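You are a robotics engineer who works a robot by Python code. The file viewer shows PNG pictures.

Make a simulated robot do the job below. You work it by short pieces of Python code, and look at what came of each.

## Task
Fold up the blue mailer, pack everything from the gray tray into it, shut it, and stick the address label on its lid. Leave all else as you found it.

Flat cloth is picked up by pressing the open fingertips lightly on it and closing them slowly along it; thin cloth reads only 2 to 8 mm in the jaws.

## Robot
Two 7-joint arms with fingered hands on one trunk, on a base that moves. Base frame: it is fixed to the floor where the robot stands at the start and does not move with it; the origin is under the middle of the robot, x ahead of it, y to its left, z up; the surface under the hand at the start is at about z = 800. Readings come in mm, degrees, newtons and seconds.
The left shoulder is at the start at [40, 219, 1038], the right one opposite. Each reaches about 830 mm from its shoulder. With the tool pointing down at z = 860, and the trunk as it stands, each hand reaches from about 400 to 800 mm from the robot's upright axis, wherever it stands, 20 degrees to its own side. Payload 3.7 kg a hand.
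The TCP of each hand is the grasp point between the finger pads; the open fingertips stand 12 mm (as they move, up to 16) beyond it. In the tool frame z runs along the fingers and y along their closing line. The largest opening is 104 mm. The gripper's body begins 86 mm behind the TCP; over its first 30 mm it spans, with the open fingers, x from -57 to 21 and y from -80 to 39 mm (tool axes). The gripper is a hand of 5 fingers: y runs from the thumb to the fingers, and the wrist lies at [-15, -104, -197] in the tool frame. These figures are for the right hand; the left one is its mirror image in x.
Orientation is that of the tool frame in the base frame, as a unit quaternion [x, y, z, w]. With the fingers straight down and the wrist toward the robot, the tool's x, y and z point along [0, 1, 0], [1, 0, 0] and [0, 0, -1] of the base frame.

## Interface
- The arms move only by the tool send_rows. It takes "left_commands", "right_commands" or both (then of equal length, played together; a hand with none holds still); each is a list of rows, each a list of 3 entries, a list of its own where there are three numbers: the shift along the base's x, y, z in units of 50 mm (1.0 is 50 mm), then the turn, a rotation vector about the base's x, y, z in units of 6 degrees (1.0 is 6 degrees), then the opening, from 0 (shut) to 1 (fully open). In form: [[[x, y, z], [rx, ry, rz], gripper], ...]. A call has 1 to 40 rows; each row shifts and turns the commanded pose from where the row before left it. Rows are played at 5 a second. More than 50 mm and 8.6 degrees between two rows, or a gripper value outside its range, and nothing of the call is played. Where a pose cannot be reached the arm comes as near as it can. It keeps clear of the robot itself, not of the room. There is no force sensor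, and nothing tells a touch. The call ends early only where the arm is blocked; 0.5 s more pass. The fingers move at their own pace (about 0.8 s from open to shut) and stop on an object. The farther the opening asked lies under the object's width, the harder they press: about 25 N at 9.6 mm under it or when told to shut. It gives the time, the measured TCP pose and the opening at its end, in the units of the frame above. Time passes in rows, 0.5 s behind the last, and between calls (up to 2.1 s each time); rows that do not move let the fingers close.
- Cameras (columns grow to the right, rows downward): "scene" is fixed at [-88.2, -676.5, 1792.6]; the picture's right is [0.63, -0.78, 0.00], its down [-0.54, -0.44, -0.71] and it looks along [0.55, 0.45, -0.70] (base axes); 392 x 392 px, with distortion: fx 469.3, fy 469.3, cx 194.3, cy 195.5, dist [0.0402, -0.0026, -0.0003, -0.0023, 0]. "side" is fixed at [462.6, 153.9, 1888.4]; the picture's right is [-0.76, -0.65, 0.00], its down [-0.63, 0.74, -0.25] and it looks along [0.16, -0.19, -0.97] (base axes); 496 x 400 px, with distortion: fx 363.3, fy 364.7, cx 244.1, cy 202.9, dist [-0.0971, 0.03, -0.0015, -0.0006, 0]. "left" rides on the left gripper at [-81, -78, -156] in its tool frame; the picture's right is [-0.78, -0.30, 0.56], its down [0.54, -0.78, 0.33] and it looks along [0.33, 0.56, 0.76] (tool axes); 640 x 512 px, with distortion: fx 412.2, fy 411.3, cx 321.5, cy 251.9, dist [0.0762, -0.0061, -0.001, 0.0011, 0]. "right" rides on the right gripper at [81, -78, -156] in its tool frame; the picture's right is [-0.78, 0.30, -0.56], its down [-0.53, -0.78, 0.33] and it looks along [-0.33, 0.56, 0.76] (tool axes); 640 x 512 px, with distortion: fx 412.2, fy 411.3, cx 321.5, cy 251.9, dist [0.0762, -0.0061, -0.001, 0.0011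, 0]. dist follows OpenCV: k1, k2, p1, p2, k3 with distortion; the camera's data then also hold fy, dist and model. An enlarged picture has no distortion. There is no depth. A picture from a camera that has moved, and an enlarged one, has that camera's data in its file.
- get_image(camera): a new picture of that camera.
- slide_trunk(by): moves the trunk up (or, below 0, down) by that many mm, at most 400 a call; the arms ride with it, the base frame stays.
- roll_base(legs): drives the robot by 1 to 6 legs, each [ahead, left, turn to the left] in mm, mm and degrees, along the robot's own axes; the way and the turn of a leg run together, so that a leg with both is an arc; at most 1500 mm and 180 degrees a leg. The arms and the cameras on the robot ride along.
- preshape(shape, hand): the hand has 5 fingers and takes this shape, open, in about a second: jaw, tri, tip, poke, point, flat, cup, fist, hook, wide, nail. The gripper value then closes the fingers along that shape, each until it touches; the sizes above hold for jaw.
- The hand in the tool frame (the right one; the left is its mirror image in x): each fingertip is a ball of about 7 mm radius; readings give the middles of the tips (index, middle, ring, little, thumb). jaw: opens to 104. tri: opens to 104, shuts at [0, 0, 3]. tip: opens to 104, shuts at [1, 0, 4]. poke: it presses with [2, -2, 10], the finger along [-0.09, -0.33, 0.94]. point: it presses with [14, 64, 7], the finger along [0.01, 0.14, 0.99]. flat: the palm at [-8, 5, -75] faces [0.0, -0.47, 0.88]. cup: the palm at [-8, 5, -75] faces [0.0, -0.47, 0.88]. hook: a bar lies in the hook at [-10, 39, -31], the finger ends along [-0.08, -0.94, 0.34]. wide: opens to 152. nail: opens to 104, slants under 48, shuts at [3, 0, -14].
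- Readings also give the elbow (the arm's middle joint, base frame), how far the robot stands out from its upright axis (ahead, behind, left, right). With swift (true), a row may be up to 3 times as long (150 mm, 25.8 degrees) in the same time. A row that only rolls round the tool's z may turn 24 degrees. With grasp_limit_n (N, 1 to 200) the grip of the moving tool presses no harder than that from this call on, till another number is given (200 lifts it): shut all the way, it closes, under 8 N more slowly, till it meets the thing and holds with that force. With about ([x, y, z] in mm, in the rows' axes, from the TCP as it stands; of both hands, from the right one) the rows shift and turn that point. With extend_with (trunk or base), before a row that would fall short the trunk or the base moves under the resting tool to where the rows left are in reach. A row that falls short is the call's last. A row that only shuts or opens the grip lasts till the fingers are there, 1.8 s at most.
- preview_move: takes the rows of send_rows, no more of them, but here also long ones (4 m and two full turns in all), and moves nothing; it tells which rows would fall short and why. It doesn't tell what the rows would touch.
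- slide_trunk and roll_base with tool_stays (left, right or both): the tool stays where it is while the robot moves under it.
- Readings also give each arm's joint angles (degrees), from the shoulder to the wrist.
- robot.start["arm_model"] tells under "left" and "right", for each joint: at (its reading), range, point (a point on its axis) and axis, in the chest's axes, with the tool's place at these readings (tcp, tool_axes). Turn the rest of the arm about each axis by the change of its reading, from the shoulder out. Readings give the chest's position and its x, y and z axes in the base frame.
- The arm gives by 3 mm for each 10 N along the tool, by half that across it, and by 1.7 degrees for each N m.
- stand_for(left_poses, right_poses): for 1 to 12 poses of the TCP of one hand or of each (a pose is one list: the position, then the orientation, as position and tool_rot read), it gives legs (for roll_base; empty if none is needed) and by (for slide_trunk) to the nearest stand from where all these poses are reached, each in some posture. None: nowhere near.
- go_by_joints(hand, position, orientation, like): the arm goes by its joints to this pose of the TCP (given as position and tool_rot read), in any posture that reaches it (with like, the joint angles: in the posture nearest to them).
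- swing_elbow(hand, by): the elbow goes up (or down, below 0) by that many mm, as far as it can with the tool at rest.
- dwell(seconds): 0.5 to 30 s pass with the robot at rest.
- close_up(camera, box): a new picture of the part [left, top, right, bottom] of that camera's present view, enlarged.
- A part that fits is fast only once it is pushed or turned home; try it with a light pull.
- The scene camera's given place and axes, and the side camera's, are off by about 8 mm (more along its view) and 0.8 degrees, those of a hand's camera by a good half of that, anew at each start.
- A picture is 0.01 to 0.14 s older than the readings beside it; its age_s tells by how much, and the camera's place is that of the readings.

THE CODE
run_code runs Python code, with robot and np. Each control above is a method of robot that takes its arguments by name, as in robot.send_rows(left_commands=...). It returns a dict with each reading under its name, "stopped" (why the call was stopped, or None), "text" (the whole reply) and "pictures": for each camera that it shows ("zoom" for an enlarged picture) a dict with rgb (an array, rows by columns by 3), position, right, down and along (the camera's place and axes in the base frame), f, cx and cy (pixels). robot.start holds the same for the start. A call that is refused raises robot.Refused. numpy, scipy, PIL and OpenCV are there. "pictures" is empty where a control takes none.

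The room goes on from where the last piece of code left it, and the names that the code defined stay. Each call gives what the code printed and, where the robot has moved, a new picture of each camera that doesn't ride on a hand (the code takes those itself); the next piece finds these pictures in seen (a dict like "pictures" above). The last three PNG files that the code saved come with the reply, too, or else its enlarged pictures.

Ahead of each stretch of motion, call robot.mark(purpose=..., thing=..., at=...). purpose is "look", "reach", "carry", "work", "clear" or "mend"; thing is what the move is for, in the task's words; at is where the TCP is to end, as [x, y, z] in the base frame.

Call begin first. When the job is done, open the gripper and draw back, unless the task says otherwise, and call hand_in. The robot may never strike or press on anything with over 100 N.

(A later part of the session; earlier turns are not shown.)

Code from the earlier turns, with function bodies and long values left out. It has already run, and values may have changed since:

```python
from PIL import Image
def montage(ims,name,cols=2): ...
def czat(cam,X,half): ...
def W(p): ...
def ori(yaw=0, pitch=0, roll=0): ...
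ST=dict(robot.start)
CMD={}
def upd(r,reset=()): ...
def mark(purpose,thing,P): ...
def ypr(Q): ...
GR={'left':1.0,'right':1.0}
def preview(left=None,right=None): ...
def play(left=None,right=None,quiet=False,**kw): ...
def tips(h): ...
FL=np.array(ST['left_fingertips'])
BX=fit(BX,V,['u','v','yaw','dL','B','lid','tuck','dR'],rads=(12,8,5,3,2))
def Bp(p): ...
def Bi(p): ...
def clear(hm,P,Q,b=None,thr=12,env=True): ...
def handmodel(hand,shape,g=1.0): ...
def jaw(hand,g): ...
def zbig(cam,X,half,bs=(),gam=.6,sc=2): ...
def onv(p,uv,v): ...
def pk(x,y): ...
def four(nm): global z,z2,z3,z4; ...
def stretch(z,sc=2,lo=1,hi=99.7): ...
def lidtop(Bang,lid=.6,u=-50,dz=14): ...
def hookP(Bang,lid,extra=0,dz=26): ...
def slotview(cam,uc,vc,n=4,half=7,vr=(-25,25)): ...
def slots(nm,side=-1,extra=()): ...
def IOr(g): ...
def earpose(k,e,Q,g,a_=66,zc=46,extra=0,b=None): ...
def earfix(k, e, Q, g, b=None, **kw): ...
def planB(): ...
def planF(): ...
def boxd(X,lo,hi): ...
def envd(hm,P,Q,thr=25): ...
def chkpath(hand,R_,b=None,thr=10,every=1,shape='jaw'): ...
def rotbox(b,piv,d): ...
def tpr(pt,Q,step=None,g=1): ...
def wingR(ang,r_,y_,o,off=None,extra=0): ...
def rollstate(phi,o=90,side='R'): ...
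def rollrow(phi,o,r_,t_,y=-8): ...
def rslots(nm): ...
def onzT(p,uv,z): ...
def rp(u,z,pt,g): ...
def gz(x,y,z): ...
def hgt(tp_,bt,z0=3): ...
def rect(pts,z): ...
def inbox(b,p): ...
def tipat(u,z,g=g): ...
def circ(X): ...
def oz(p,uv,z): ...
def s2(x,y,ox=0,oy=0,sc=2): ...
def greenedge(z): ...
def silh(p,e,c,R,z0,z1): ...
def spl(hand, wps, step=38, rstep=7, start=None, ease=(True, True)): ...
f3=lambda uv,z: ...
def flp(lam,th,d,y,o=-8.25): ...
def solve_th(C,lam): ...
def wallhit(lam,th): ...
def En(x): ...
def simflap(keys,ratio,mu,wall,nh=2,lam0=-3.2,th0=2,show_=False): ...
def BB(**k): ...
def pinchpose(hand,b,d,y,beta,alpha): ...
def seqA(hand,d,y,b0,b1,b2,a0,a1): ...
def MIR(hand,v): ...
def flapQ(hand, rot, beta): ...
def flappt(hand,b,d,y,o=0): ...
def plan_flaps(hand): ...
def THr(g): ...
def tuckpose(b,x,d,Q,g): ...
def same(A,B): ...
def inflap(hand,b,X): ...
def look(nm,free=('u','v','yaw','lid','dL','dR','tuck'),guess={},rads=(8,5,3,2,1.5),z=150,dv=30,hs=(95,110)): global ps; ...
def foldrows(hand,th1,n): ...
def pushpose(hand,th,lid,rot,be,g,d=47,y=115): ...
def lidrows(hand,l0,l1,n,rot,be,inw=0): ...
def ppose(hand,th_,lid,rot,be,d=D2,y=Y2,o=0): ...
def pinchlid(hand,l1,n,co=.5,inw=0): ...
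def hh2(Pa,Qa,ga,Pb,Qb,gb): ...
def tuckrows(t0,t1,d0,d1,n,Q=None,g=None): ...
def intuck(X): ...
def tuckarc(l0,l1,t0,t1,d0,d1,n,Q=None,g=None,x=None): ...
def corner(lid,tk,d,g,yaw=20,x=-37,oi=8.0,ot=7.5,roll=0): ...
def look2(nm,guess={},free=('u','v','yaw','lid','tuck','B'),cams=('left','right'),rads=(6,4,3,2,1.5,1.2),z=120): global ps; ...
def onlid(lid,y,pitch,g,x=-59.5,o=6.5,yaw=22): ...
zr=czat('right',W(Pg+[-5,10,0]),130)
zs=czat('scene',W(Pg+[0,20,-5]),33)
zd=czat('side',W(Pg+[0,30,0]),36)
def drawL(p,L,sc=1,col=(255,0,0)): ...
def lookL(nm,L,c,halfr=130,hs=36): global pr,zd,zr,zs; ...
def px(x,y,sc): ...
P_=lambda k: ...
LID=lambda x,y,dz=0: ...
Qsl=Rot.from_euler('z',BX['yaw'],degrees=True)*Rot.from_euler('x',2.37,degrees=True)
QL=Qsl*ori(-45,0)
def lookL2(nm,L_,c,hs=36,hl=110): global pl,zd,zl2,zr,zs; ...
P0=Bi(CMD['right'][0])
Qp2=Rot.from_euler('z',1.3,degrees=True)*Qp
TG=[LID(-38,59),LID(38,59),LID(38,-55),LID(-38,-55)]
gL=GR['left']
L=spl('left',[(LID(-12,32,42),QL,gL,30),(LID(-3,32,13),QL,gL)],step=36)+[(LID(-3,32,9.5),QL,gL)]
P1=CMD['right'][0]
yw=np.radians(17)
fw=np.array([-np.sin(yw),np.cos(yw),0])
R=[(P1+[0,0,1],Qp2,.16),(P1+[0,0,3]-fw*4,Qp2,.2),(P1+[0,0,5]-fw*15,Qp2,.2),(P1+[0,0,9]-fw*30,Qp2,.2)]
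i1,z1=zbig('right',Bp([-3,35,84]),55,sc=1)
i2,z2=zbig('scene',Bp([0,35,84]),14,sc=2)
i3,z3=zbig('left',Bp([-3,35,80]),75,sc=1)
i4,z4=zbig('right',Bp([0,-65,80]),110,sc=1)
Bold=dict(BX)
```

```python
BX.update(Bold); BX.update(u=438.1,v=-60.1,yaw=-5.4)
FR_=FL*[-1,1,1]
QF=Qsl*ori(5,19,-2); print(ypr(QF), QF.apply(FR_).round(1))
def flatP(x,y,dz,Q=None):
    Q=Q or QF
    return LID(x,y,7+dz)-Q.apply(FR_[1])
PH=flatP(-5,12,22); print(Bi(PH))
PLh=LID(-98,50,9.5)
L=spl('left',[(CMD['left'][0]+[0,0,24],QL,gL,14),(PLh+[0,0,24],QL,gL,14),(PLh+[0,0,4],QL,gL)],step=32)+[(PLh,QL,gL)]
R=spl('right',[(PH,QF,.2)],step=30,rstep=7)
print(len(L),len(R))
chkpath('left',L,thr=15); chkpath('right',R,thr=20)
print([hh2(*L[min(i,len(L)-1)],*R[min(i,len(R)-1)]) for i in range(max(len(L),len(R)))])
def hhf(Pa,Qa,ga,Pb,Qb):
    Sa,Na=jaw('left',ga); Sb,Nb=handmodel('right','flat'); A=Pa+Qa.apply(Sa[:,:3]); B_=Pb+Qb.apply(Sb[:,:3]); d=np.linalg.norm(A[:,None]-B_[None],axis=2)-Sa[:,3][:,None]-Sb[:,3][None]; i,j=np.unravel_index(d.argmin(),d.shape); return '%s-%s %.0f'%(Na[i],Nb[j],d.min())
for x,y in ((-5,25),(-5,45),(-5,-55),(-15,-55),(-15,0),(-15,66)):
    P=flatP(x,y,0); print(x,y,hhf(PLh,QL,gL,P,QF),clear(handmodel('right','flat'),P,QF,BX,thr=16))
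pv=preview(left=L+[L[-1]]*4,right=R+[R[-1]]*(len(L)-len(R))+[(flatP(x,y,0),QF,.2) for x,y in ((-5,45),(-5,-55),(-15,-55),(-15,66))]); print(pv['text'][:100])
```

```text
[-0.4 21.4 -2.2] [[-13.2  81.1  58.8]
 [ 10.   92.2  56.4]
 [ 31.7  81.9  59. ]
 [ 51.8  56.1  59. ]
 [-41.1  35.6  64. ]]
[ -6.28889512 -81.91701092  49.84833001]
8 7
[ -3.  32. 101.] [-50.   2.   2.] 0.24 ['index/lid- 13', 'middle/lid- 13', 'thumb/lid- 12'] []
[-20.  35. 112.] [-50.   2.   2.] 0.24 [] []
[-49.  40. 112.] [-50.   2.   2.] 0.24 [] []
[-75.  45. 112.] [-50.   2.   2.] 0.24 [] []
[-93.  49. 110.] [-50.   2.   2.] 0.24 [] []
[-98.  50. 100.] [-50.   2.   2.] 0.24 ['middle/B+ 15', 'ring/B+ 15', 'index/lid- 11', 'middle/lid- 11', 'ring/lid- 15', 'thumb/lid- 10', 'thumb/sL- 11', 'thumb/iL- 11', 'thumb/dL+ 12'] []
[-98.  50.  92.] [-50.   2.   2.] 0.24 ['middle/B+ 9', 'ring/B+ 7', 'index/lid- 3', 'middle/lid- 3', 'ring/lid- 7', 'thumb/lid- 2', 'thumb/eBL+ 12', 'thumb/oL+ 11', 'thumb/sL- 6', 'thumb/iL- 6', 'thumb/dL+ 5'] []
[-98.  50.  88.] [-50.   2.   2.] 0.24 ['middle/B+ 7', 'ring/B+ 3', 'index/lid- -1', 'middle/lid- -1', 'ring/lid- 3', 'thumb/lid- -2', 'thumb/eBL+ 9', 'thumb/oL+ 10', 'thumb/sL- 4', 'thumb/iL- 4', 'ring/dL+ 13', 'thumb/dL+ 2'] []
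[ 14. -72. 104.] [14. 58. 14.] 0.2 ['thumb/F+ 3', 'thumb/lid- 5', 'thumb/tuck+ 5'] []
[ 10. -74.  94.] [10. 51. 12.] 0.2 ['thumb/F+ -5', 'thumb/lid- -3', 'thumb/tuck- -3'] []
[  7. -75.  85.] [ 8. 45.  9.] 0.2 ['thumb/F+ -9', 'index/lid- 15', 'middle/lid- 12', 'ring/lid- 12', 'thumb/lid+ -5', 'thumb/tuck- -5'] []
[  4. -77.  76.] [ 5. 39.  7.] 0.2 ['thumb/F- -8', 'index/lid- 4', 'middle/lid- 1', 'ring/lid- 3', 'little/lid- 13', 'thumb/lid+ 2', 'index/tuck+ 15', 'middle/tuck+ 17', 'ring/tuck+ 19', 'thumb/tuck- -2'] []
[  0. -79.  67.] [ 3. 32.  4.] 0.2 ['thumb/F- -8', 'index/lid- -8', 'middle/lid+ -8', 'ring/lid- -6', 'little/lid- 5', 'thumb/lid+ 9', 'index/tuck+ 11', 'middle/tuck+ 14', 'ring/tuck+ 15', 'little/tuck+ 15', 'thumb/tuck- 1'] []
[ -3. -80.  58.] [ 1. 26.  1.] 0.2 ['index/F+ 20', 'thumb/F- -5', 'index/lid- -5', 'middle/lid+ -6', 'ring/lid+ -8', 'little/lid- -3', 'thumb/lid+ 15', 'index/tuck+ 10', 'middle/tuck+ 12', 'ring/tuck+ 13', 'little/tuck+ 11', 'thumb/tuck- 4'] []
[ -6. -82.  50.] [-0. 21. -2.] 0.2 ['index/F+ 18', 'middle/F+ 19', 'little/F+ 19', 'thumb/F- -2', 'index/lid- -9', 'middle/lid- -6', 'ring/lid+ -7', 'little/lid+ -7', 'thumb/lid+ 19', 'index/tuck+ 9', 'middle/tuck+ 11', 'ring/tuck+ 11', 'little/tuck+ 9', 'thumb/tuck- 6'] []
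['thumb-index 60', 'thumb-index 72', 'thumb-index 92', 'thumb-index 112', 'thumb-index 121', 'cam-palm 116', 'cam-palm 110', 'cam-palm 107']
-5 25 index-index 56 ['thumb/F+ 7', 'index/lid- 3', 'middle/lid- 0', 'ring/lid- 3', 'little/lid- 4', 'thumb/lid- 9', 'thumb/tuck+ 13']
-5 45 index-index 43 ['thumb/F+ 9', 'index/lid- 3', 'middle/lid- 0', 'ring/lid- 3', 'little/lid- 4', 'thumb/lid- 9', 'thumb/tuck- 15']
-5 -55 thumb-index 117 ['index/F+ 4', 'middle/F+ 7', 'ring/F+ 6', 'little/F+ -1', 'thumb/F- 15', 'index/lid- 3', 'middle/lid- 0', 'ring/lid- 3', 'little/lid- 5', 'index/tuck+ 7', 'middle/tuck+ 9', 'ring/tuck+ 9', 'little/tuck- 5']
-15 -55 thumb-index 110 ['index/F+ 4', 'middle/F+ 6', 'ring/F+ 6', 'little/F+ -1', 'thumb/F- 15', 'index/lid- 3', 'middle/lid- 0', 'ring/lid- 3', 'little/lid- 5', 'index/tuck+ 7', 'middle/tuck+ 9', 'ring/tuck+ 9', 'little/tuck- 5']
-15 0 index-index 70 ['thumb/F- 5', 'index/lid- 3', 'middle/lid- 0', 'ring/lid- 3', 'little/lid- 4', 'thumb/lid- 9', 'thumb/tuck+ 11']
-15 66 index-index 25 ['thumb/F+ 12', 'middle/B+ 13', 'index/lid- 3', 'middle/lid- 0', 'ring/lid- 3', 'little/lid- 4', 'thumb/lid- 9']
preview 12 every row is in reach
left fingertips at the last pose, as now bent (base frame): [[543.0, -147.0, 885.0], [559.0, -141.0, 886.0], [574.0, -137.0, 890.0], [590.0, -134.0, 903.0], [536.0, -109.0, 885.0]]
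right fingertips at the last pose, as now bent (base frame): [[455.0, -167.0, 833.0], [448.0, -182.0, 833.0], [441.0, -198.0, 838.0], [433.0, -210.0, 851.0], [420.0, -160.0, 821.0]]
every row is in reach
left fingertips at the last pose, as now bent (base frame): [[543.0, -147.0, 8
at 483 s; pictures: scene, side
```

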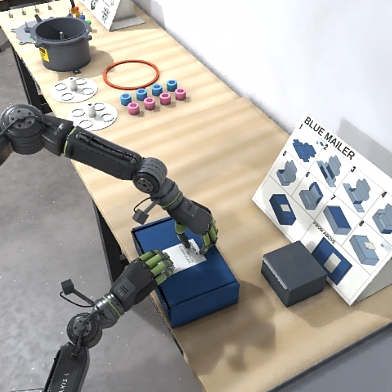

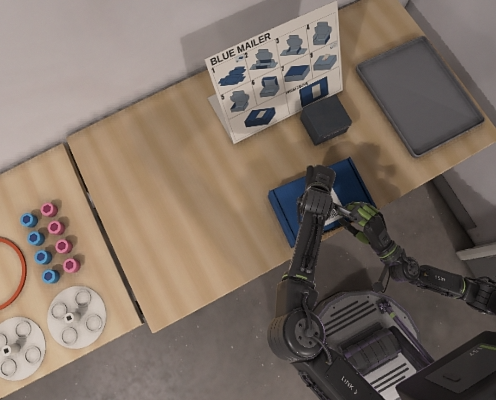

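```python
QF=Qsl*ori(20,18,-2); print(ypr(QF), np.array([dB_ for dB_ in (Qsl.inv().apply(QF.apply(FR_-FR_[1])))]).round(1))
PH=flatP(-5,15,85); print(Bi(PH))
PLh=LID(-92,47,9.5)
L=spl('left',[(CMD['left'][0]+[0,0,24],QL,gL,14),(PLh+[0,0,24],QL,gL,14),(PLh+[0,0,4],QL,gL)],step=32)+[(PLh,QL,gL)]
R=spl('right',[(PH,QF,.2)],step=30,rstep=6.5)
print(len(L),len(R))
chkpath('left',L[-2:],thr=10); chkpath('right',R,thr=20)
print([hh2(*L[min(i,len(L)-1)],*R[min(i,len(R)-1)]) for i in range(max(len(L),len(R)))])
for x,y,dz in ((-5,15,85),(-5,25,0),(-5,45,0),(-5,-50,0),(-17,-50,0),(-17,0,0),(-17,68,0)):
    P=flatP(x,y,dz); print(x,y,hhf(PLh,QL,gL,P,QF),clear(handmodel('right','flat'),P,QF,BX,thr=14))
n=max(len(L),len(R))
pv=preview(left=L+[L[-1]]*(n+4-len(L)),right=R+[R[-1]]*(n-len(R))+[(flatP(x,y,0),QF,.2) for x,y in ((-5,45),(-5,-50),(-17,-50),(-17,68))]); print(pv['text'][:40])
```

```text
[14.6 20.2 -2.8] [[-17.9 -18.3   3.2]
 [  0.    0.    0. ]
 [ 23.9  -2.    3.2]
 [ 51.6 -19.1   4.6]
 [-28.5 -70.2  11.2]]
[ 18.58808678 -79.54837053 114.65619483]
8 8
[-92.  47.  92.] [-50.   2.   2.] 0.24 ['ring/B+ 7', 'index/lid- 3', 'middle/lid- 3', 'ring/lid- 7', 'thumb/lid- 2', 'thumb/dL+ 9'] []
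[-92.  47.  88.] [-50.   2.   2.] 0.24 ['middle/B+ 10', 'ring/B+ 3', 'index/lid- -1', 'middle/lid- -1', 'ring/lid- 3', 'thumb/lid- -2', 'thumb/sL- 10', 'thumb/iL- 10', 'thumb/dL+ 7'] []
[ 18. -71. 113.] [16. 59. 13.] 0.2 ['thumb/F+ 11', 'thumb/lid- 14', 'thumb/tuck+ 15'] []
[ 18. -73. 113.] [15. 53. 11.] 0.2 ['thumb/F+ 12', 'thumb/lid- 15', 'thumb/tuck+ 15'] []
[ 18. -74. 113.] [14. 48.  9.] 0.2 ['thumb/F+ 12', 'thumb/lid- 16', 'thumb/tuck- 16'] []
[ 18. -75. 114.] [14. 42.  6.] 0.2 ['thumb/F+ 12', 'thumb/lid- 18', 'thumb/tuck- 18'] []
[ 18. -76. 114.] [14. 37.  4.] 0.2 ['thumb/F+ 12', 'thumb/lid- 20', 'thumb/tuck- 20'] []
[ 18. -77. 114.] [14. 31.  2.] 0.2 ['thumb/F+ 14'] []
[ 18. -78. 114.] [14. 26. -0.] 0.2 ['thumb/F+ 15'] []
[ 19. -80. 115.] [15. 20. -3.] 0.2 ['thumb/F+ 17'] []
['thumb-index 58', 'thumb-index 70', 'cam-index 84', 'cam-index 96', 'cam-index 101', 'cam-index 93', 'cam-index 84', 'cam-index 77']
-5 15 palm-index 54 []
-5 25 index-index 56 ['thumb/F+ 8', 'index/lid- 3', 'middle/lid- 0', 'ring/lid- 3', 'little/lid- 5', 'thumb/lid- 10']
-5 45 index-index 42 ['thumb/F+ 12', 'index/lid- 3', 'middle/lid- 0', 'ring/lid- 3', 'little/lid- 5', 'thumb/lid- 10']
-5 -50 index-middle 113 ['index/F+ 5', 'middle/F+ 9', 'ring/F+ 11', 'little/F+ 8', 'index/lid- 3', 'middle/lid- 0', 'ring/lid- 3', 'little/lid- 5', 'index/tuck+ 8', 'middle/tuck+ 12', 'little/tuck+ 10']
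-17 -50 thumb-middle 105 ['index/F+ 5', 'middle/F+ 9', 'ring/F+ 11', 'little/F+ 8', 'index/lid- 3', 'middle/lid- 0', 'ring/lid- 3', 'little/lid- 5', 'index/tuck+ 8', 'middle/tuck+ 12', 'little/tuck+ 10']
-17 0 index-middle 65 ['thumb/F- 5', 'index/lid- 3', 'middle/lid- 0', 'ring/lid- 3', 'little/lid- 5', 'thumb/lid- 10', 'thumb/tuck+ 11']
-17 68 index-index 22 ['middle/B+ 11', 'index/lid- 3', 'middle/lid- 0', 'ring/lid- 3', 'little/lid- 5', 'thumb/lid- 10']
preview 12 every row is in reach
left fingertips at the last pose, as now bent (base frame): [[538.0, -152.0, 885.0], [554.0, -145.0, 886.0], [569.0, -141.0, 890.0], [584.0, -138.0, 903.0], [531.0, -113.0, 885.0]]
right fingertips at the last pose, as now bent (base frame): [[448.0, -184.0, 834.0], [445.0, -201.0, 834.0], [443.0, -217.0, 839.0], [439.0, -231.0, 852.0], [412.0, -186.0, 822.0]]
every row is in reach
left fingertips at
at 483 s; pictures: scene, side
```

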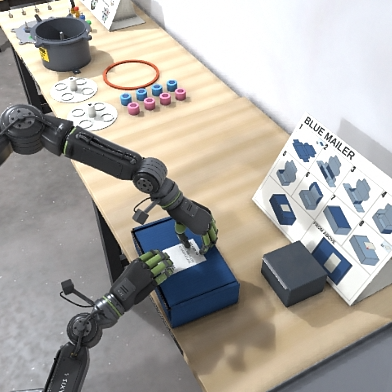

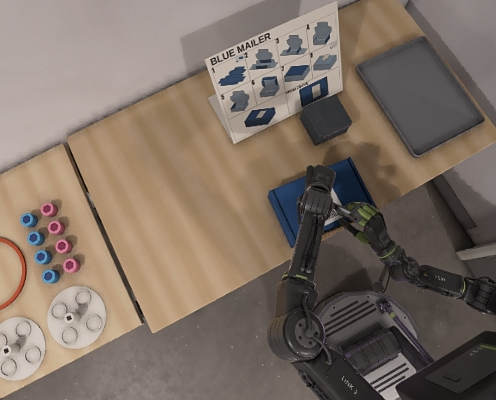

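```python
mark('reach','address label',flatP(-5,24,0))
r=play(left=L,right=R)
r=robot.preshape(shape='flat',hand='right'); upd(r); GR['right']=1.0
print(r.get('stopped'),ST['right_fingertips'])
FR_=np.array(ST['right_fingertips'],float)
R=spl('right',[(flatP(-5,24,5),QF,1.0)],step=30,ease=(False,True))
print([Bi(p_).round(0) for p_,q_,g_ in R], Qsl.inv().apply(QF.apply(FR_-FR_[1])).round(1))
r=play(right=R)
print(ST['right_fingertips'],[Bi(t).round(1).tolist() for t in tips('right')])
lookL2('n130.png',TG,Bp([0,5,82]),hl=130)
```

```text
left P [350.4  -3.6  90.5] ypr [-50.2   1.3   1.5] w 25.0 jaw dev [-0.5  1.4  2.3] 0.4deg q [95, 29, -109, 63, 114, -40, -22]
right P [ 449.4 -142.   113.4] ypr [14.8 20.3 -3.5] w 21.4 jaw dev [ 0.3 -0.9 -1.3] 0.7deg q [42, 11, -52, 113, 3, -86, 40]
stand [ 454.2 -658.3   -2.5   96.2] t 485.0
None [[11.5, 93.3, -20.6], [-11.0, 103.6, -16.8], [-32.3, 93.2, -19.2], [-53.7, 69.8, -29.8], [45.1, 54.3, -46.1]]
[array([ 18., -75.,  90.]), array([ 18., -71.,  69.]), array([ 18., -68.,  55.]), array([ 18., -67.,  45.]), array([ 18., -65.,  38.])] [[-17.4 -18.   -0.4]
 [  0.    0.    0. ]
 [ 23.7  -2.7  -0.2]
 [ 52.4 -19.4   3.4]
 [-34.  -71.9  10.7]]
left P [352.3  -3.9  91.7] ypr [-50.2   1.4   1.6] w 23.1 jaw dev [1.4 1.1 3.5] 0.3deg q [95, 29, -109, 64, 114, -40, -22]
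right P [ 451.4 -127.5   36. ] ypr [14.7 20.5 -3.4] w 95.8 flat dev [ 1.2 -0.6 -1.6] 0.6deg q [36, 13, -55, 105, -2, -73, 43]
stand [ 454.2 -658.3   -2.5   94.2] t 487.3
[[11.5, 96.1, -24.7], [-11.3, 106.2, -18.8], [-33.1, 97.0, -23.4], [-55.0, 75.4, -37.2], [41.3, 58.0, -47.0]] [[-22.3, 5.5, 92.0], [-4.8, 24.2, 91.4], [19.1, 22.1, 93.7], [48.0, 5.9, 100.4], [-35.7, -45.7, 97.8]]
at 487 s; pictures: scene, side, n130.png
```

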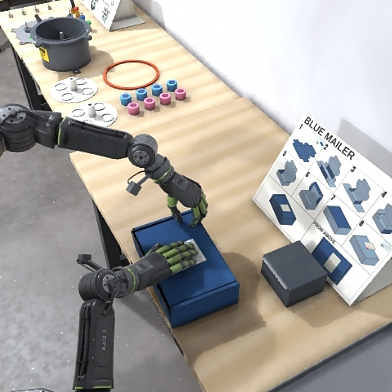

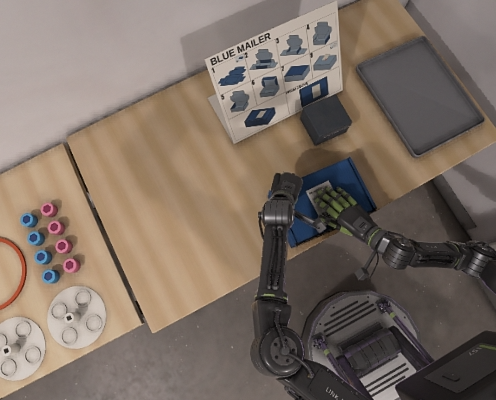

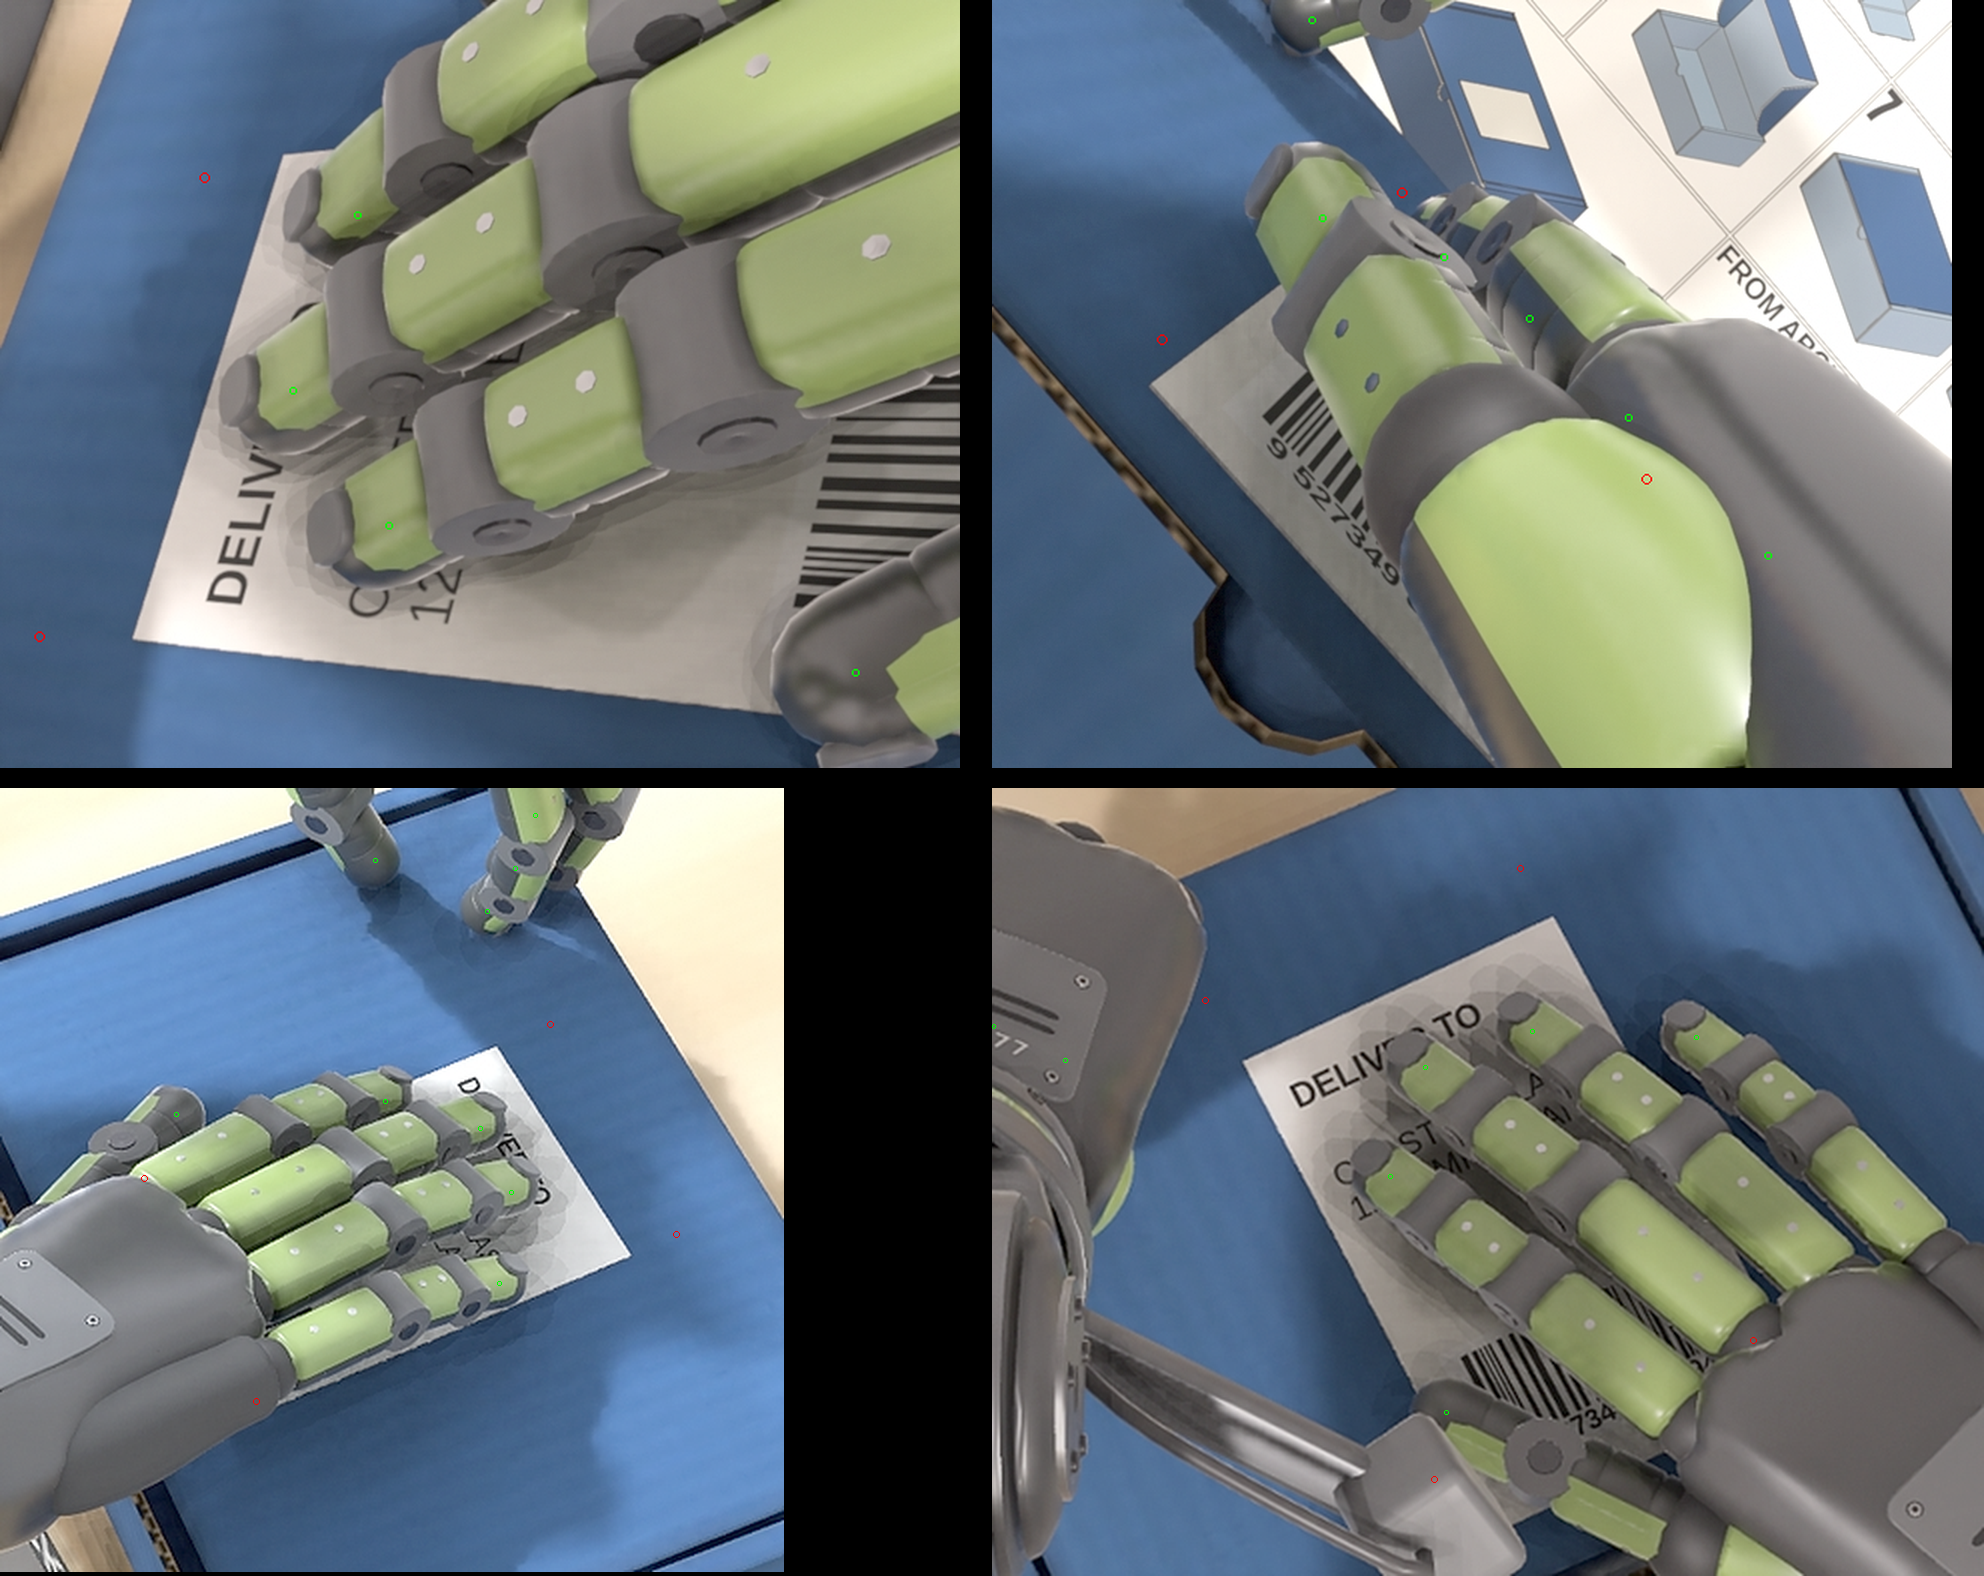

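```python
FR_=np.array(ST['right_fingertips'],float); FR0=FR_.copy()
QF=Qsl*ori(20,15.5,-0.5); print(Qsl.inv().apply(QF.apply(FR_-FR_[1])).round(1))
R=[(flatP(-5,24,3.5),QF,1.0),(flatP(-5,24,0.8),QF,1.0)]
print(clear(handmodel('right','flat'),*R[-1][:2],BX,thr=16))
mark('work','address label',R[-1][0])
r=play(right=R)
print((np.array(ST['right_fingertips'])-FR0).round(1).tolist(),[Bi(t).round(1).tolist() for t in tips('right')])
def lookF(nm,c=None):
    global z1,z2,zs,zd
    c=tips('right')[1]-[0,0,5] if c is None else c
    z1=czat('left',W(c),70); z2=czat('scene',W(c),15); zs=czat('scene',W(Bp([0,0,80])),40); zd=czat('side',W(Bp([0,0,80])),36)
    montage([drawL(z1,TG).resize((960,768),Image.LANCZOS),drawL(z2,TG,2),drawL(zs,TG,2),drawL(zd,TG,2)],nm,2)
lookF('n131.png')
```

```text
[[-17.6 -18.4   2.8]
 [  0.    0.    0. ]
 [ 23.9  -2.    2.2]
 [ 52.8 -17.6   9.9]
 [-31.1 -68.8  13.8]]
['thumb/F+ 14', 'index/lid- 5', 'middle/lid- 1', 'ring/lid- 4', 'little/lid- 6', 'thumb/lid- 14']
left P [352.4  -4.   91.7] ypr [-50.2   1.4   1.6] w 23.1 jaw dev [1.5 1.  3.5] 0.3deg q [95, 29, -109, 64, 114, -40, -22]
right P [ 450.7 -132.6   34.4] ypr [14.8 17.7 -1.6] w 95.8 flat dev [ 1.1 -1.7 -0.6] 0.4deg q [37, 12, -54, 105, 1, -74, 42]
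stand [ 454.2 -658.3   -2.5   94.2] t 488.0
[[0.0, 0.0, 0.0], [0.0, 0.0, 0.0], [0.0, 0.0, 0.0], [0.0, 0.0, 0.0], [0.0, 0.0, 0.0]] [[-21.9, 3.3, 86.8], [-4.4, 22.0, 84.9], [19.6, 19.9, 87.1], [48.5, 4.2, 94.3], [-35.2, -47.5, 95.6]]
at 488 s; pictures: scene, side, n131.png
```

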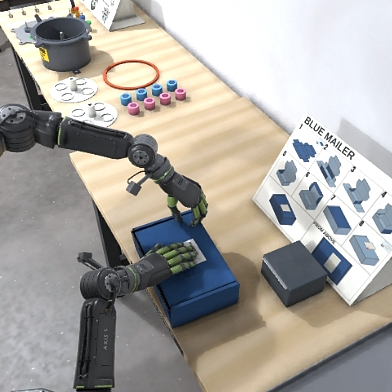

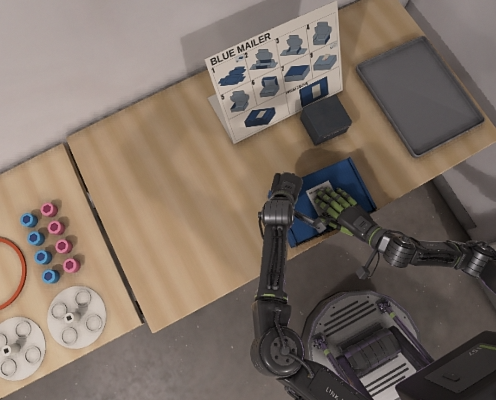

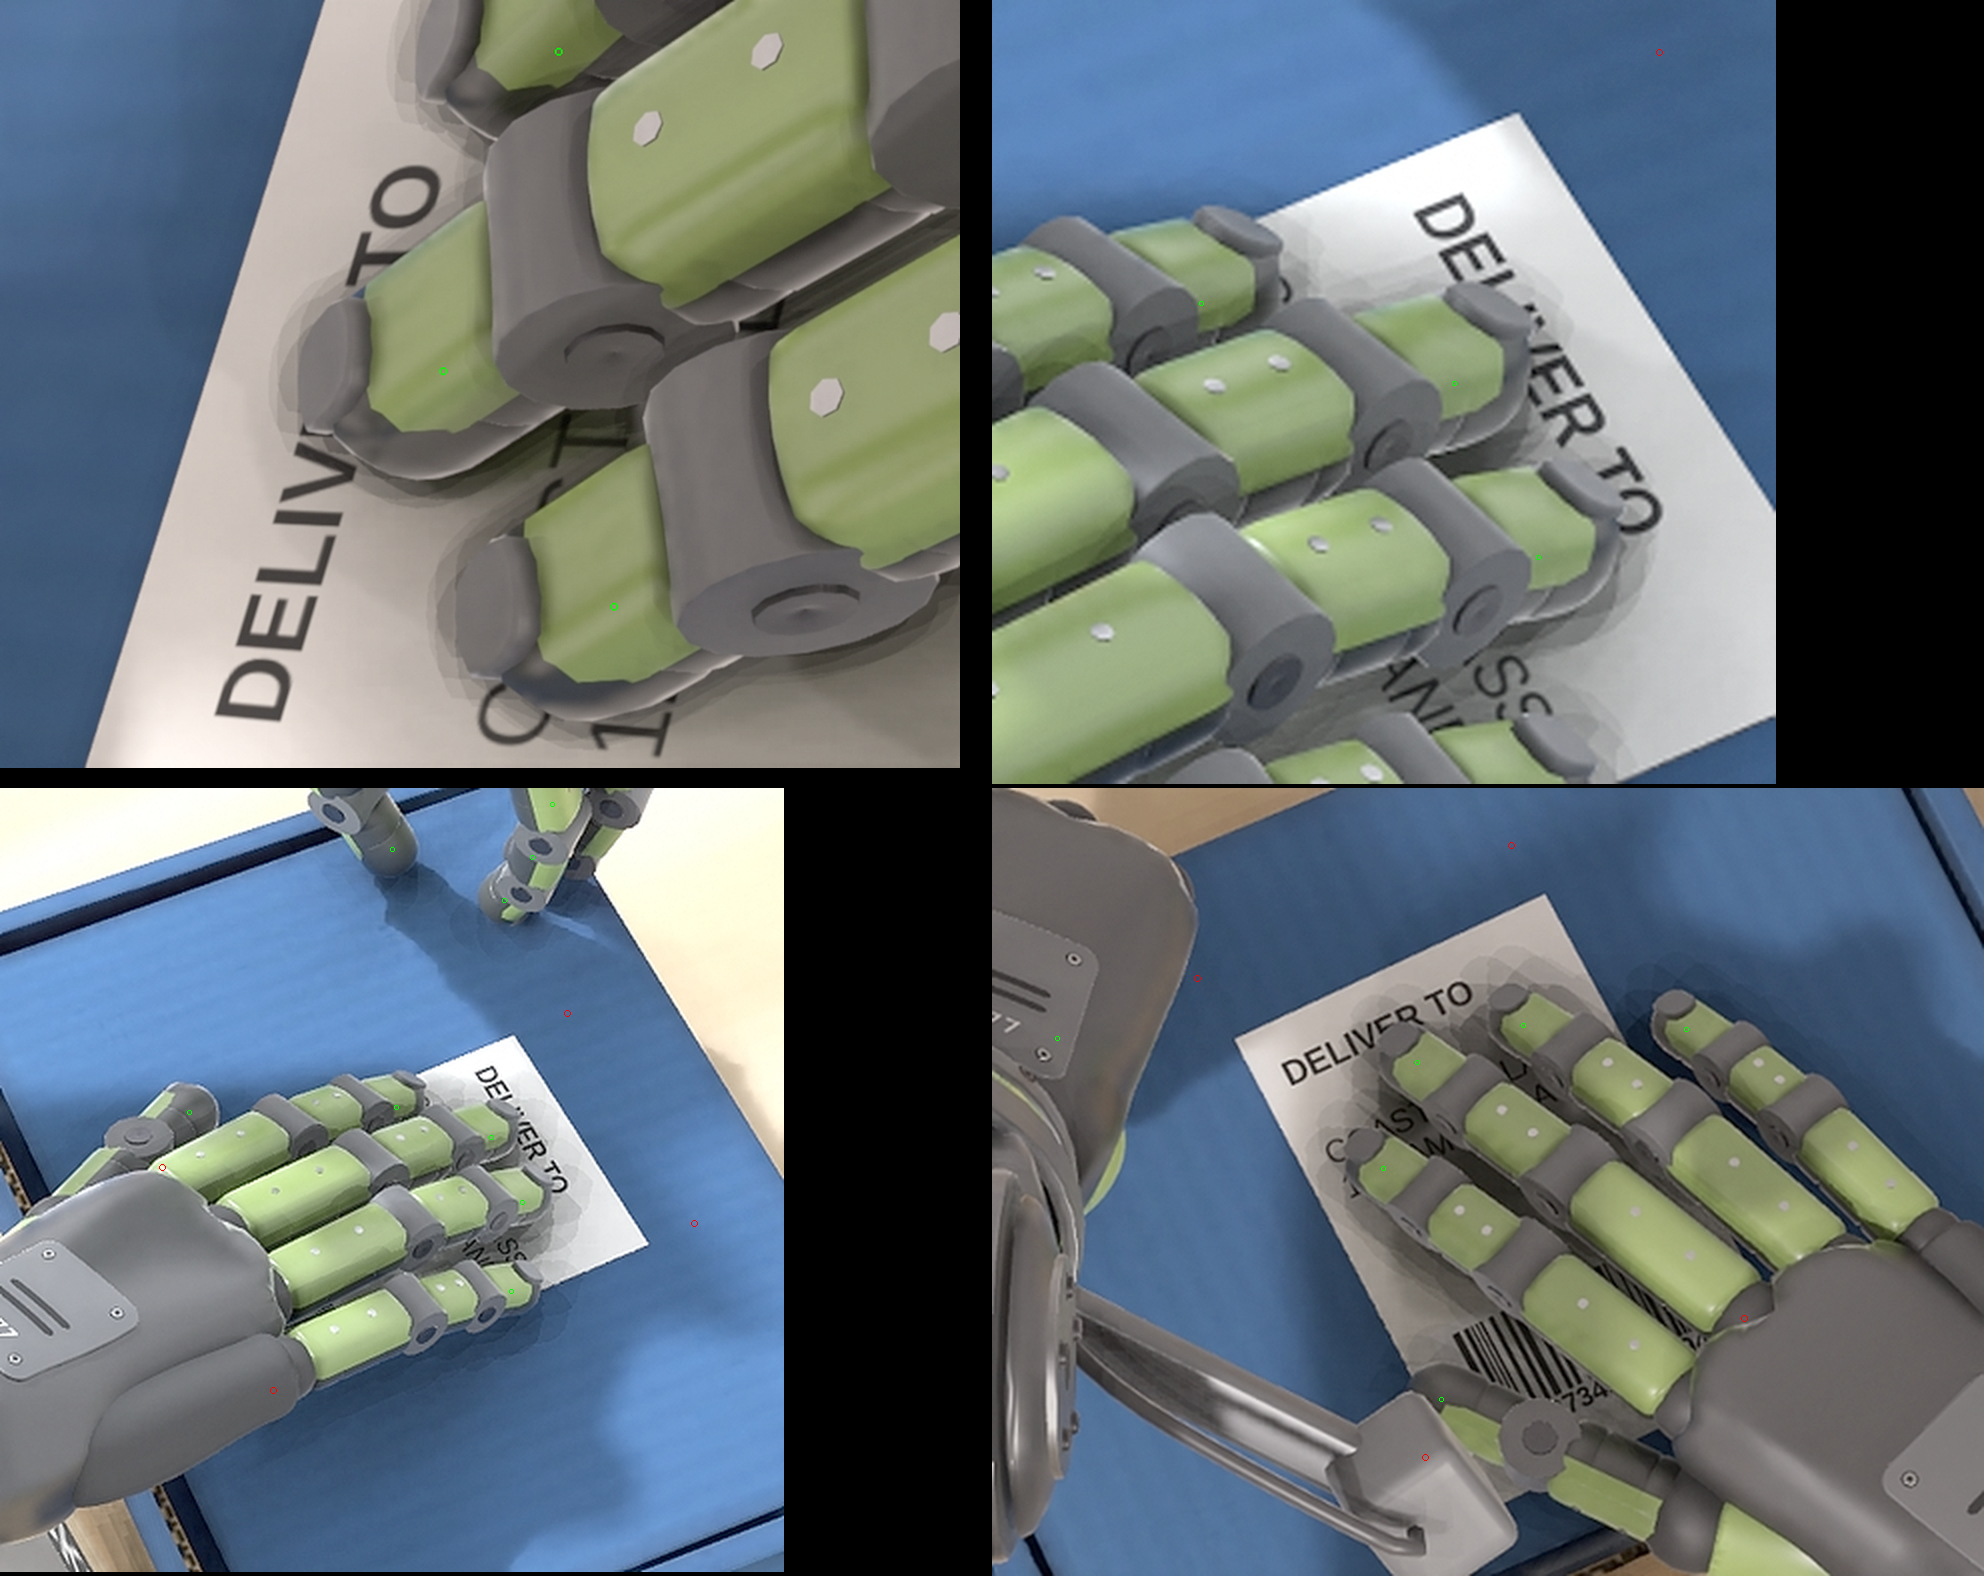

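```python
R=[(flatP(-5,24,-0.9),QF,1.0),(flatP(-5,27,-1.1),QF,1.0),(flatP(-5,32,-1.1),QF,1.0)]
mark('mend','address label',flatP(-5,38,-1))
r=play(right=R)
print((np.array(ST['right_fingertips'])-FR0).round(1).tolist(),[Bi(t).round(1).tolist() for t in tips('right')])
lookF('n132.png')
```

```text
left P [352.4  -4.   91.7] ypr [-50.2   1.4   1.6] w 23.1 jaw dev [1.5 1.  3.5] 0.3deg q [95, 29, -109, 64, 114, -40, -22]
right P [ 450.6 -123.6   33.6] ypr [14.9 18.  -1.7] w 95.8 flat dev [ 0.2 -0.6  0.1] 0.5deg q [37, 12, -54, 103, 1, -73, 42]
stand [ 454.2 -658.3   -2.5   94.2] t 489.1
[[0.0, 0.0, 0.0], [1.2, 0.5, -2.1], [0.0, 0.0, 0.0], [0.0, 0.0, 0.0], [0.0, 0.0, 0.0]] [[-22.9, 12.1, 86.3], [-6.5, 30.1, 86.6], [18.5, 28.7, 86.7], [47.5, 13.0, 93.8], [-36.1, -38.8, 94.9]]
at 489 s; pictures: scene, side, n132.png
```

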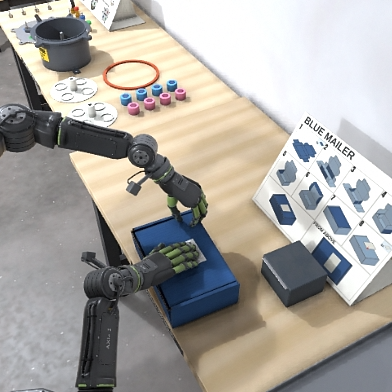

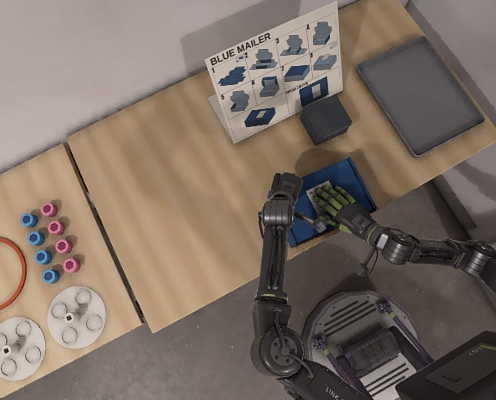

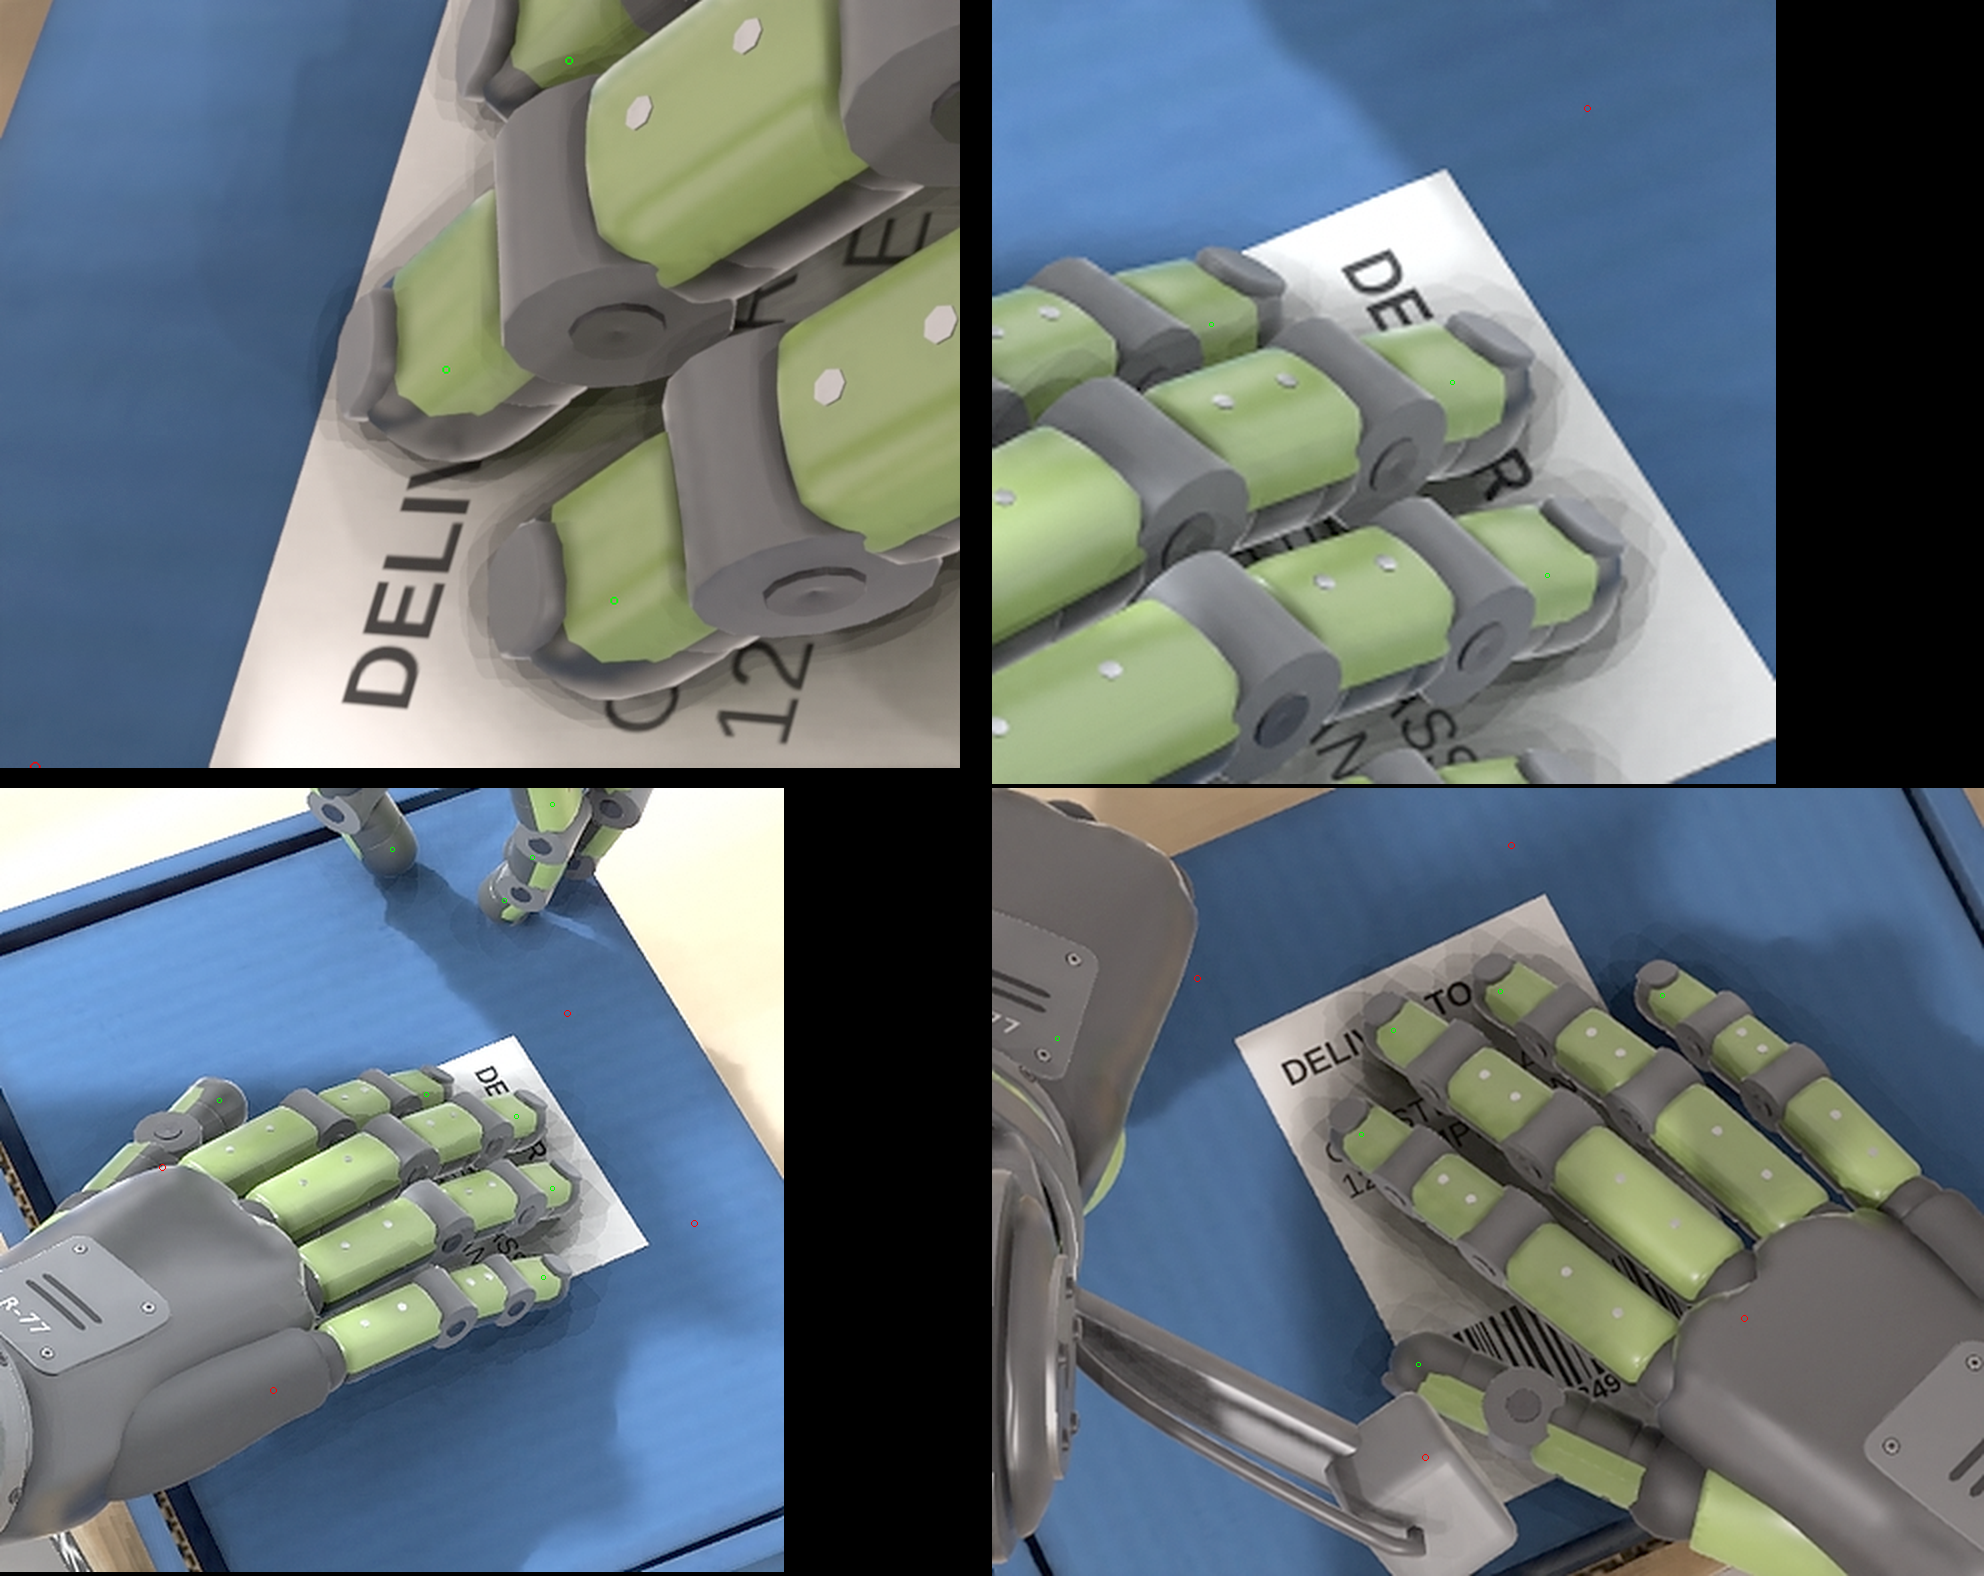

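```python
dz=-7.5
R=[(flatP(-8,40,-4),QF,1.0),(flatP(-13,48,dz),QF,1.0),(flatP(-14,42,dz),QF,1.0),(flatP(-14,28,dz),QF,1.0),(flatP(-13.5,12,dz),QF,1.0)]
L=[(LID(-92,47,7.2),QL,gL)]*len(R)
print([hhf(*L[0],*r_[:2]) for r_ in R])
mark('work','address label',flatP(14,-62,dz))
r=play(left=L,right=R)
print((np.array(ST['right_fingertips'])-FR0).round(1).tolist(),[Bi(t).round(1).tolist() for t in tips('right')])
lookF('n133.png')
```

```text
['index-index 43', 'index-index 35', 'index-index 38', 'index-index 48', 'index-middle 60']
left P [352.7  -3.7  91.6] ypr [-50.1   1.4   1.6] w 22.9 jaw dev [1.8 1.3 5.7] 0.3deg q [94, 29, -109, 63, 114, -40, -23]
right P [ 439.6 -142.2   29.6] ypr [14.8 18.9 -1.5] w 0.2 flat dev [-0.5 -0.4  3.4] 1.2deg q [34, 11, -55, 106, -3, -74, 43]
stand [ 454.2 -658.2   -2.5   93.4] t 490.6
[[0.6, -0.8, 1.3], [0.3, 0.8, -1.6], [1.3, 0.9, -0.1], [0.0, 0.0, 0.0], [0.0, 0.0, 0.0]] [[-31.9, -8.8, 82.3], [-14.4, 10.5, 83.8], [8.4, 8.7, 84.4], [38.9, -7.5, 90.6], [-44.7, -59.2, 91.8]]
at 491 s; pictures: scene, side, n133.png
```

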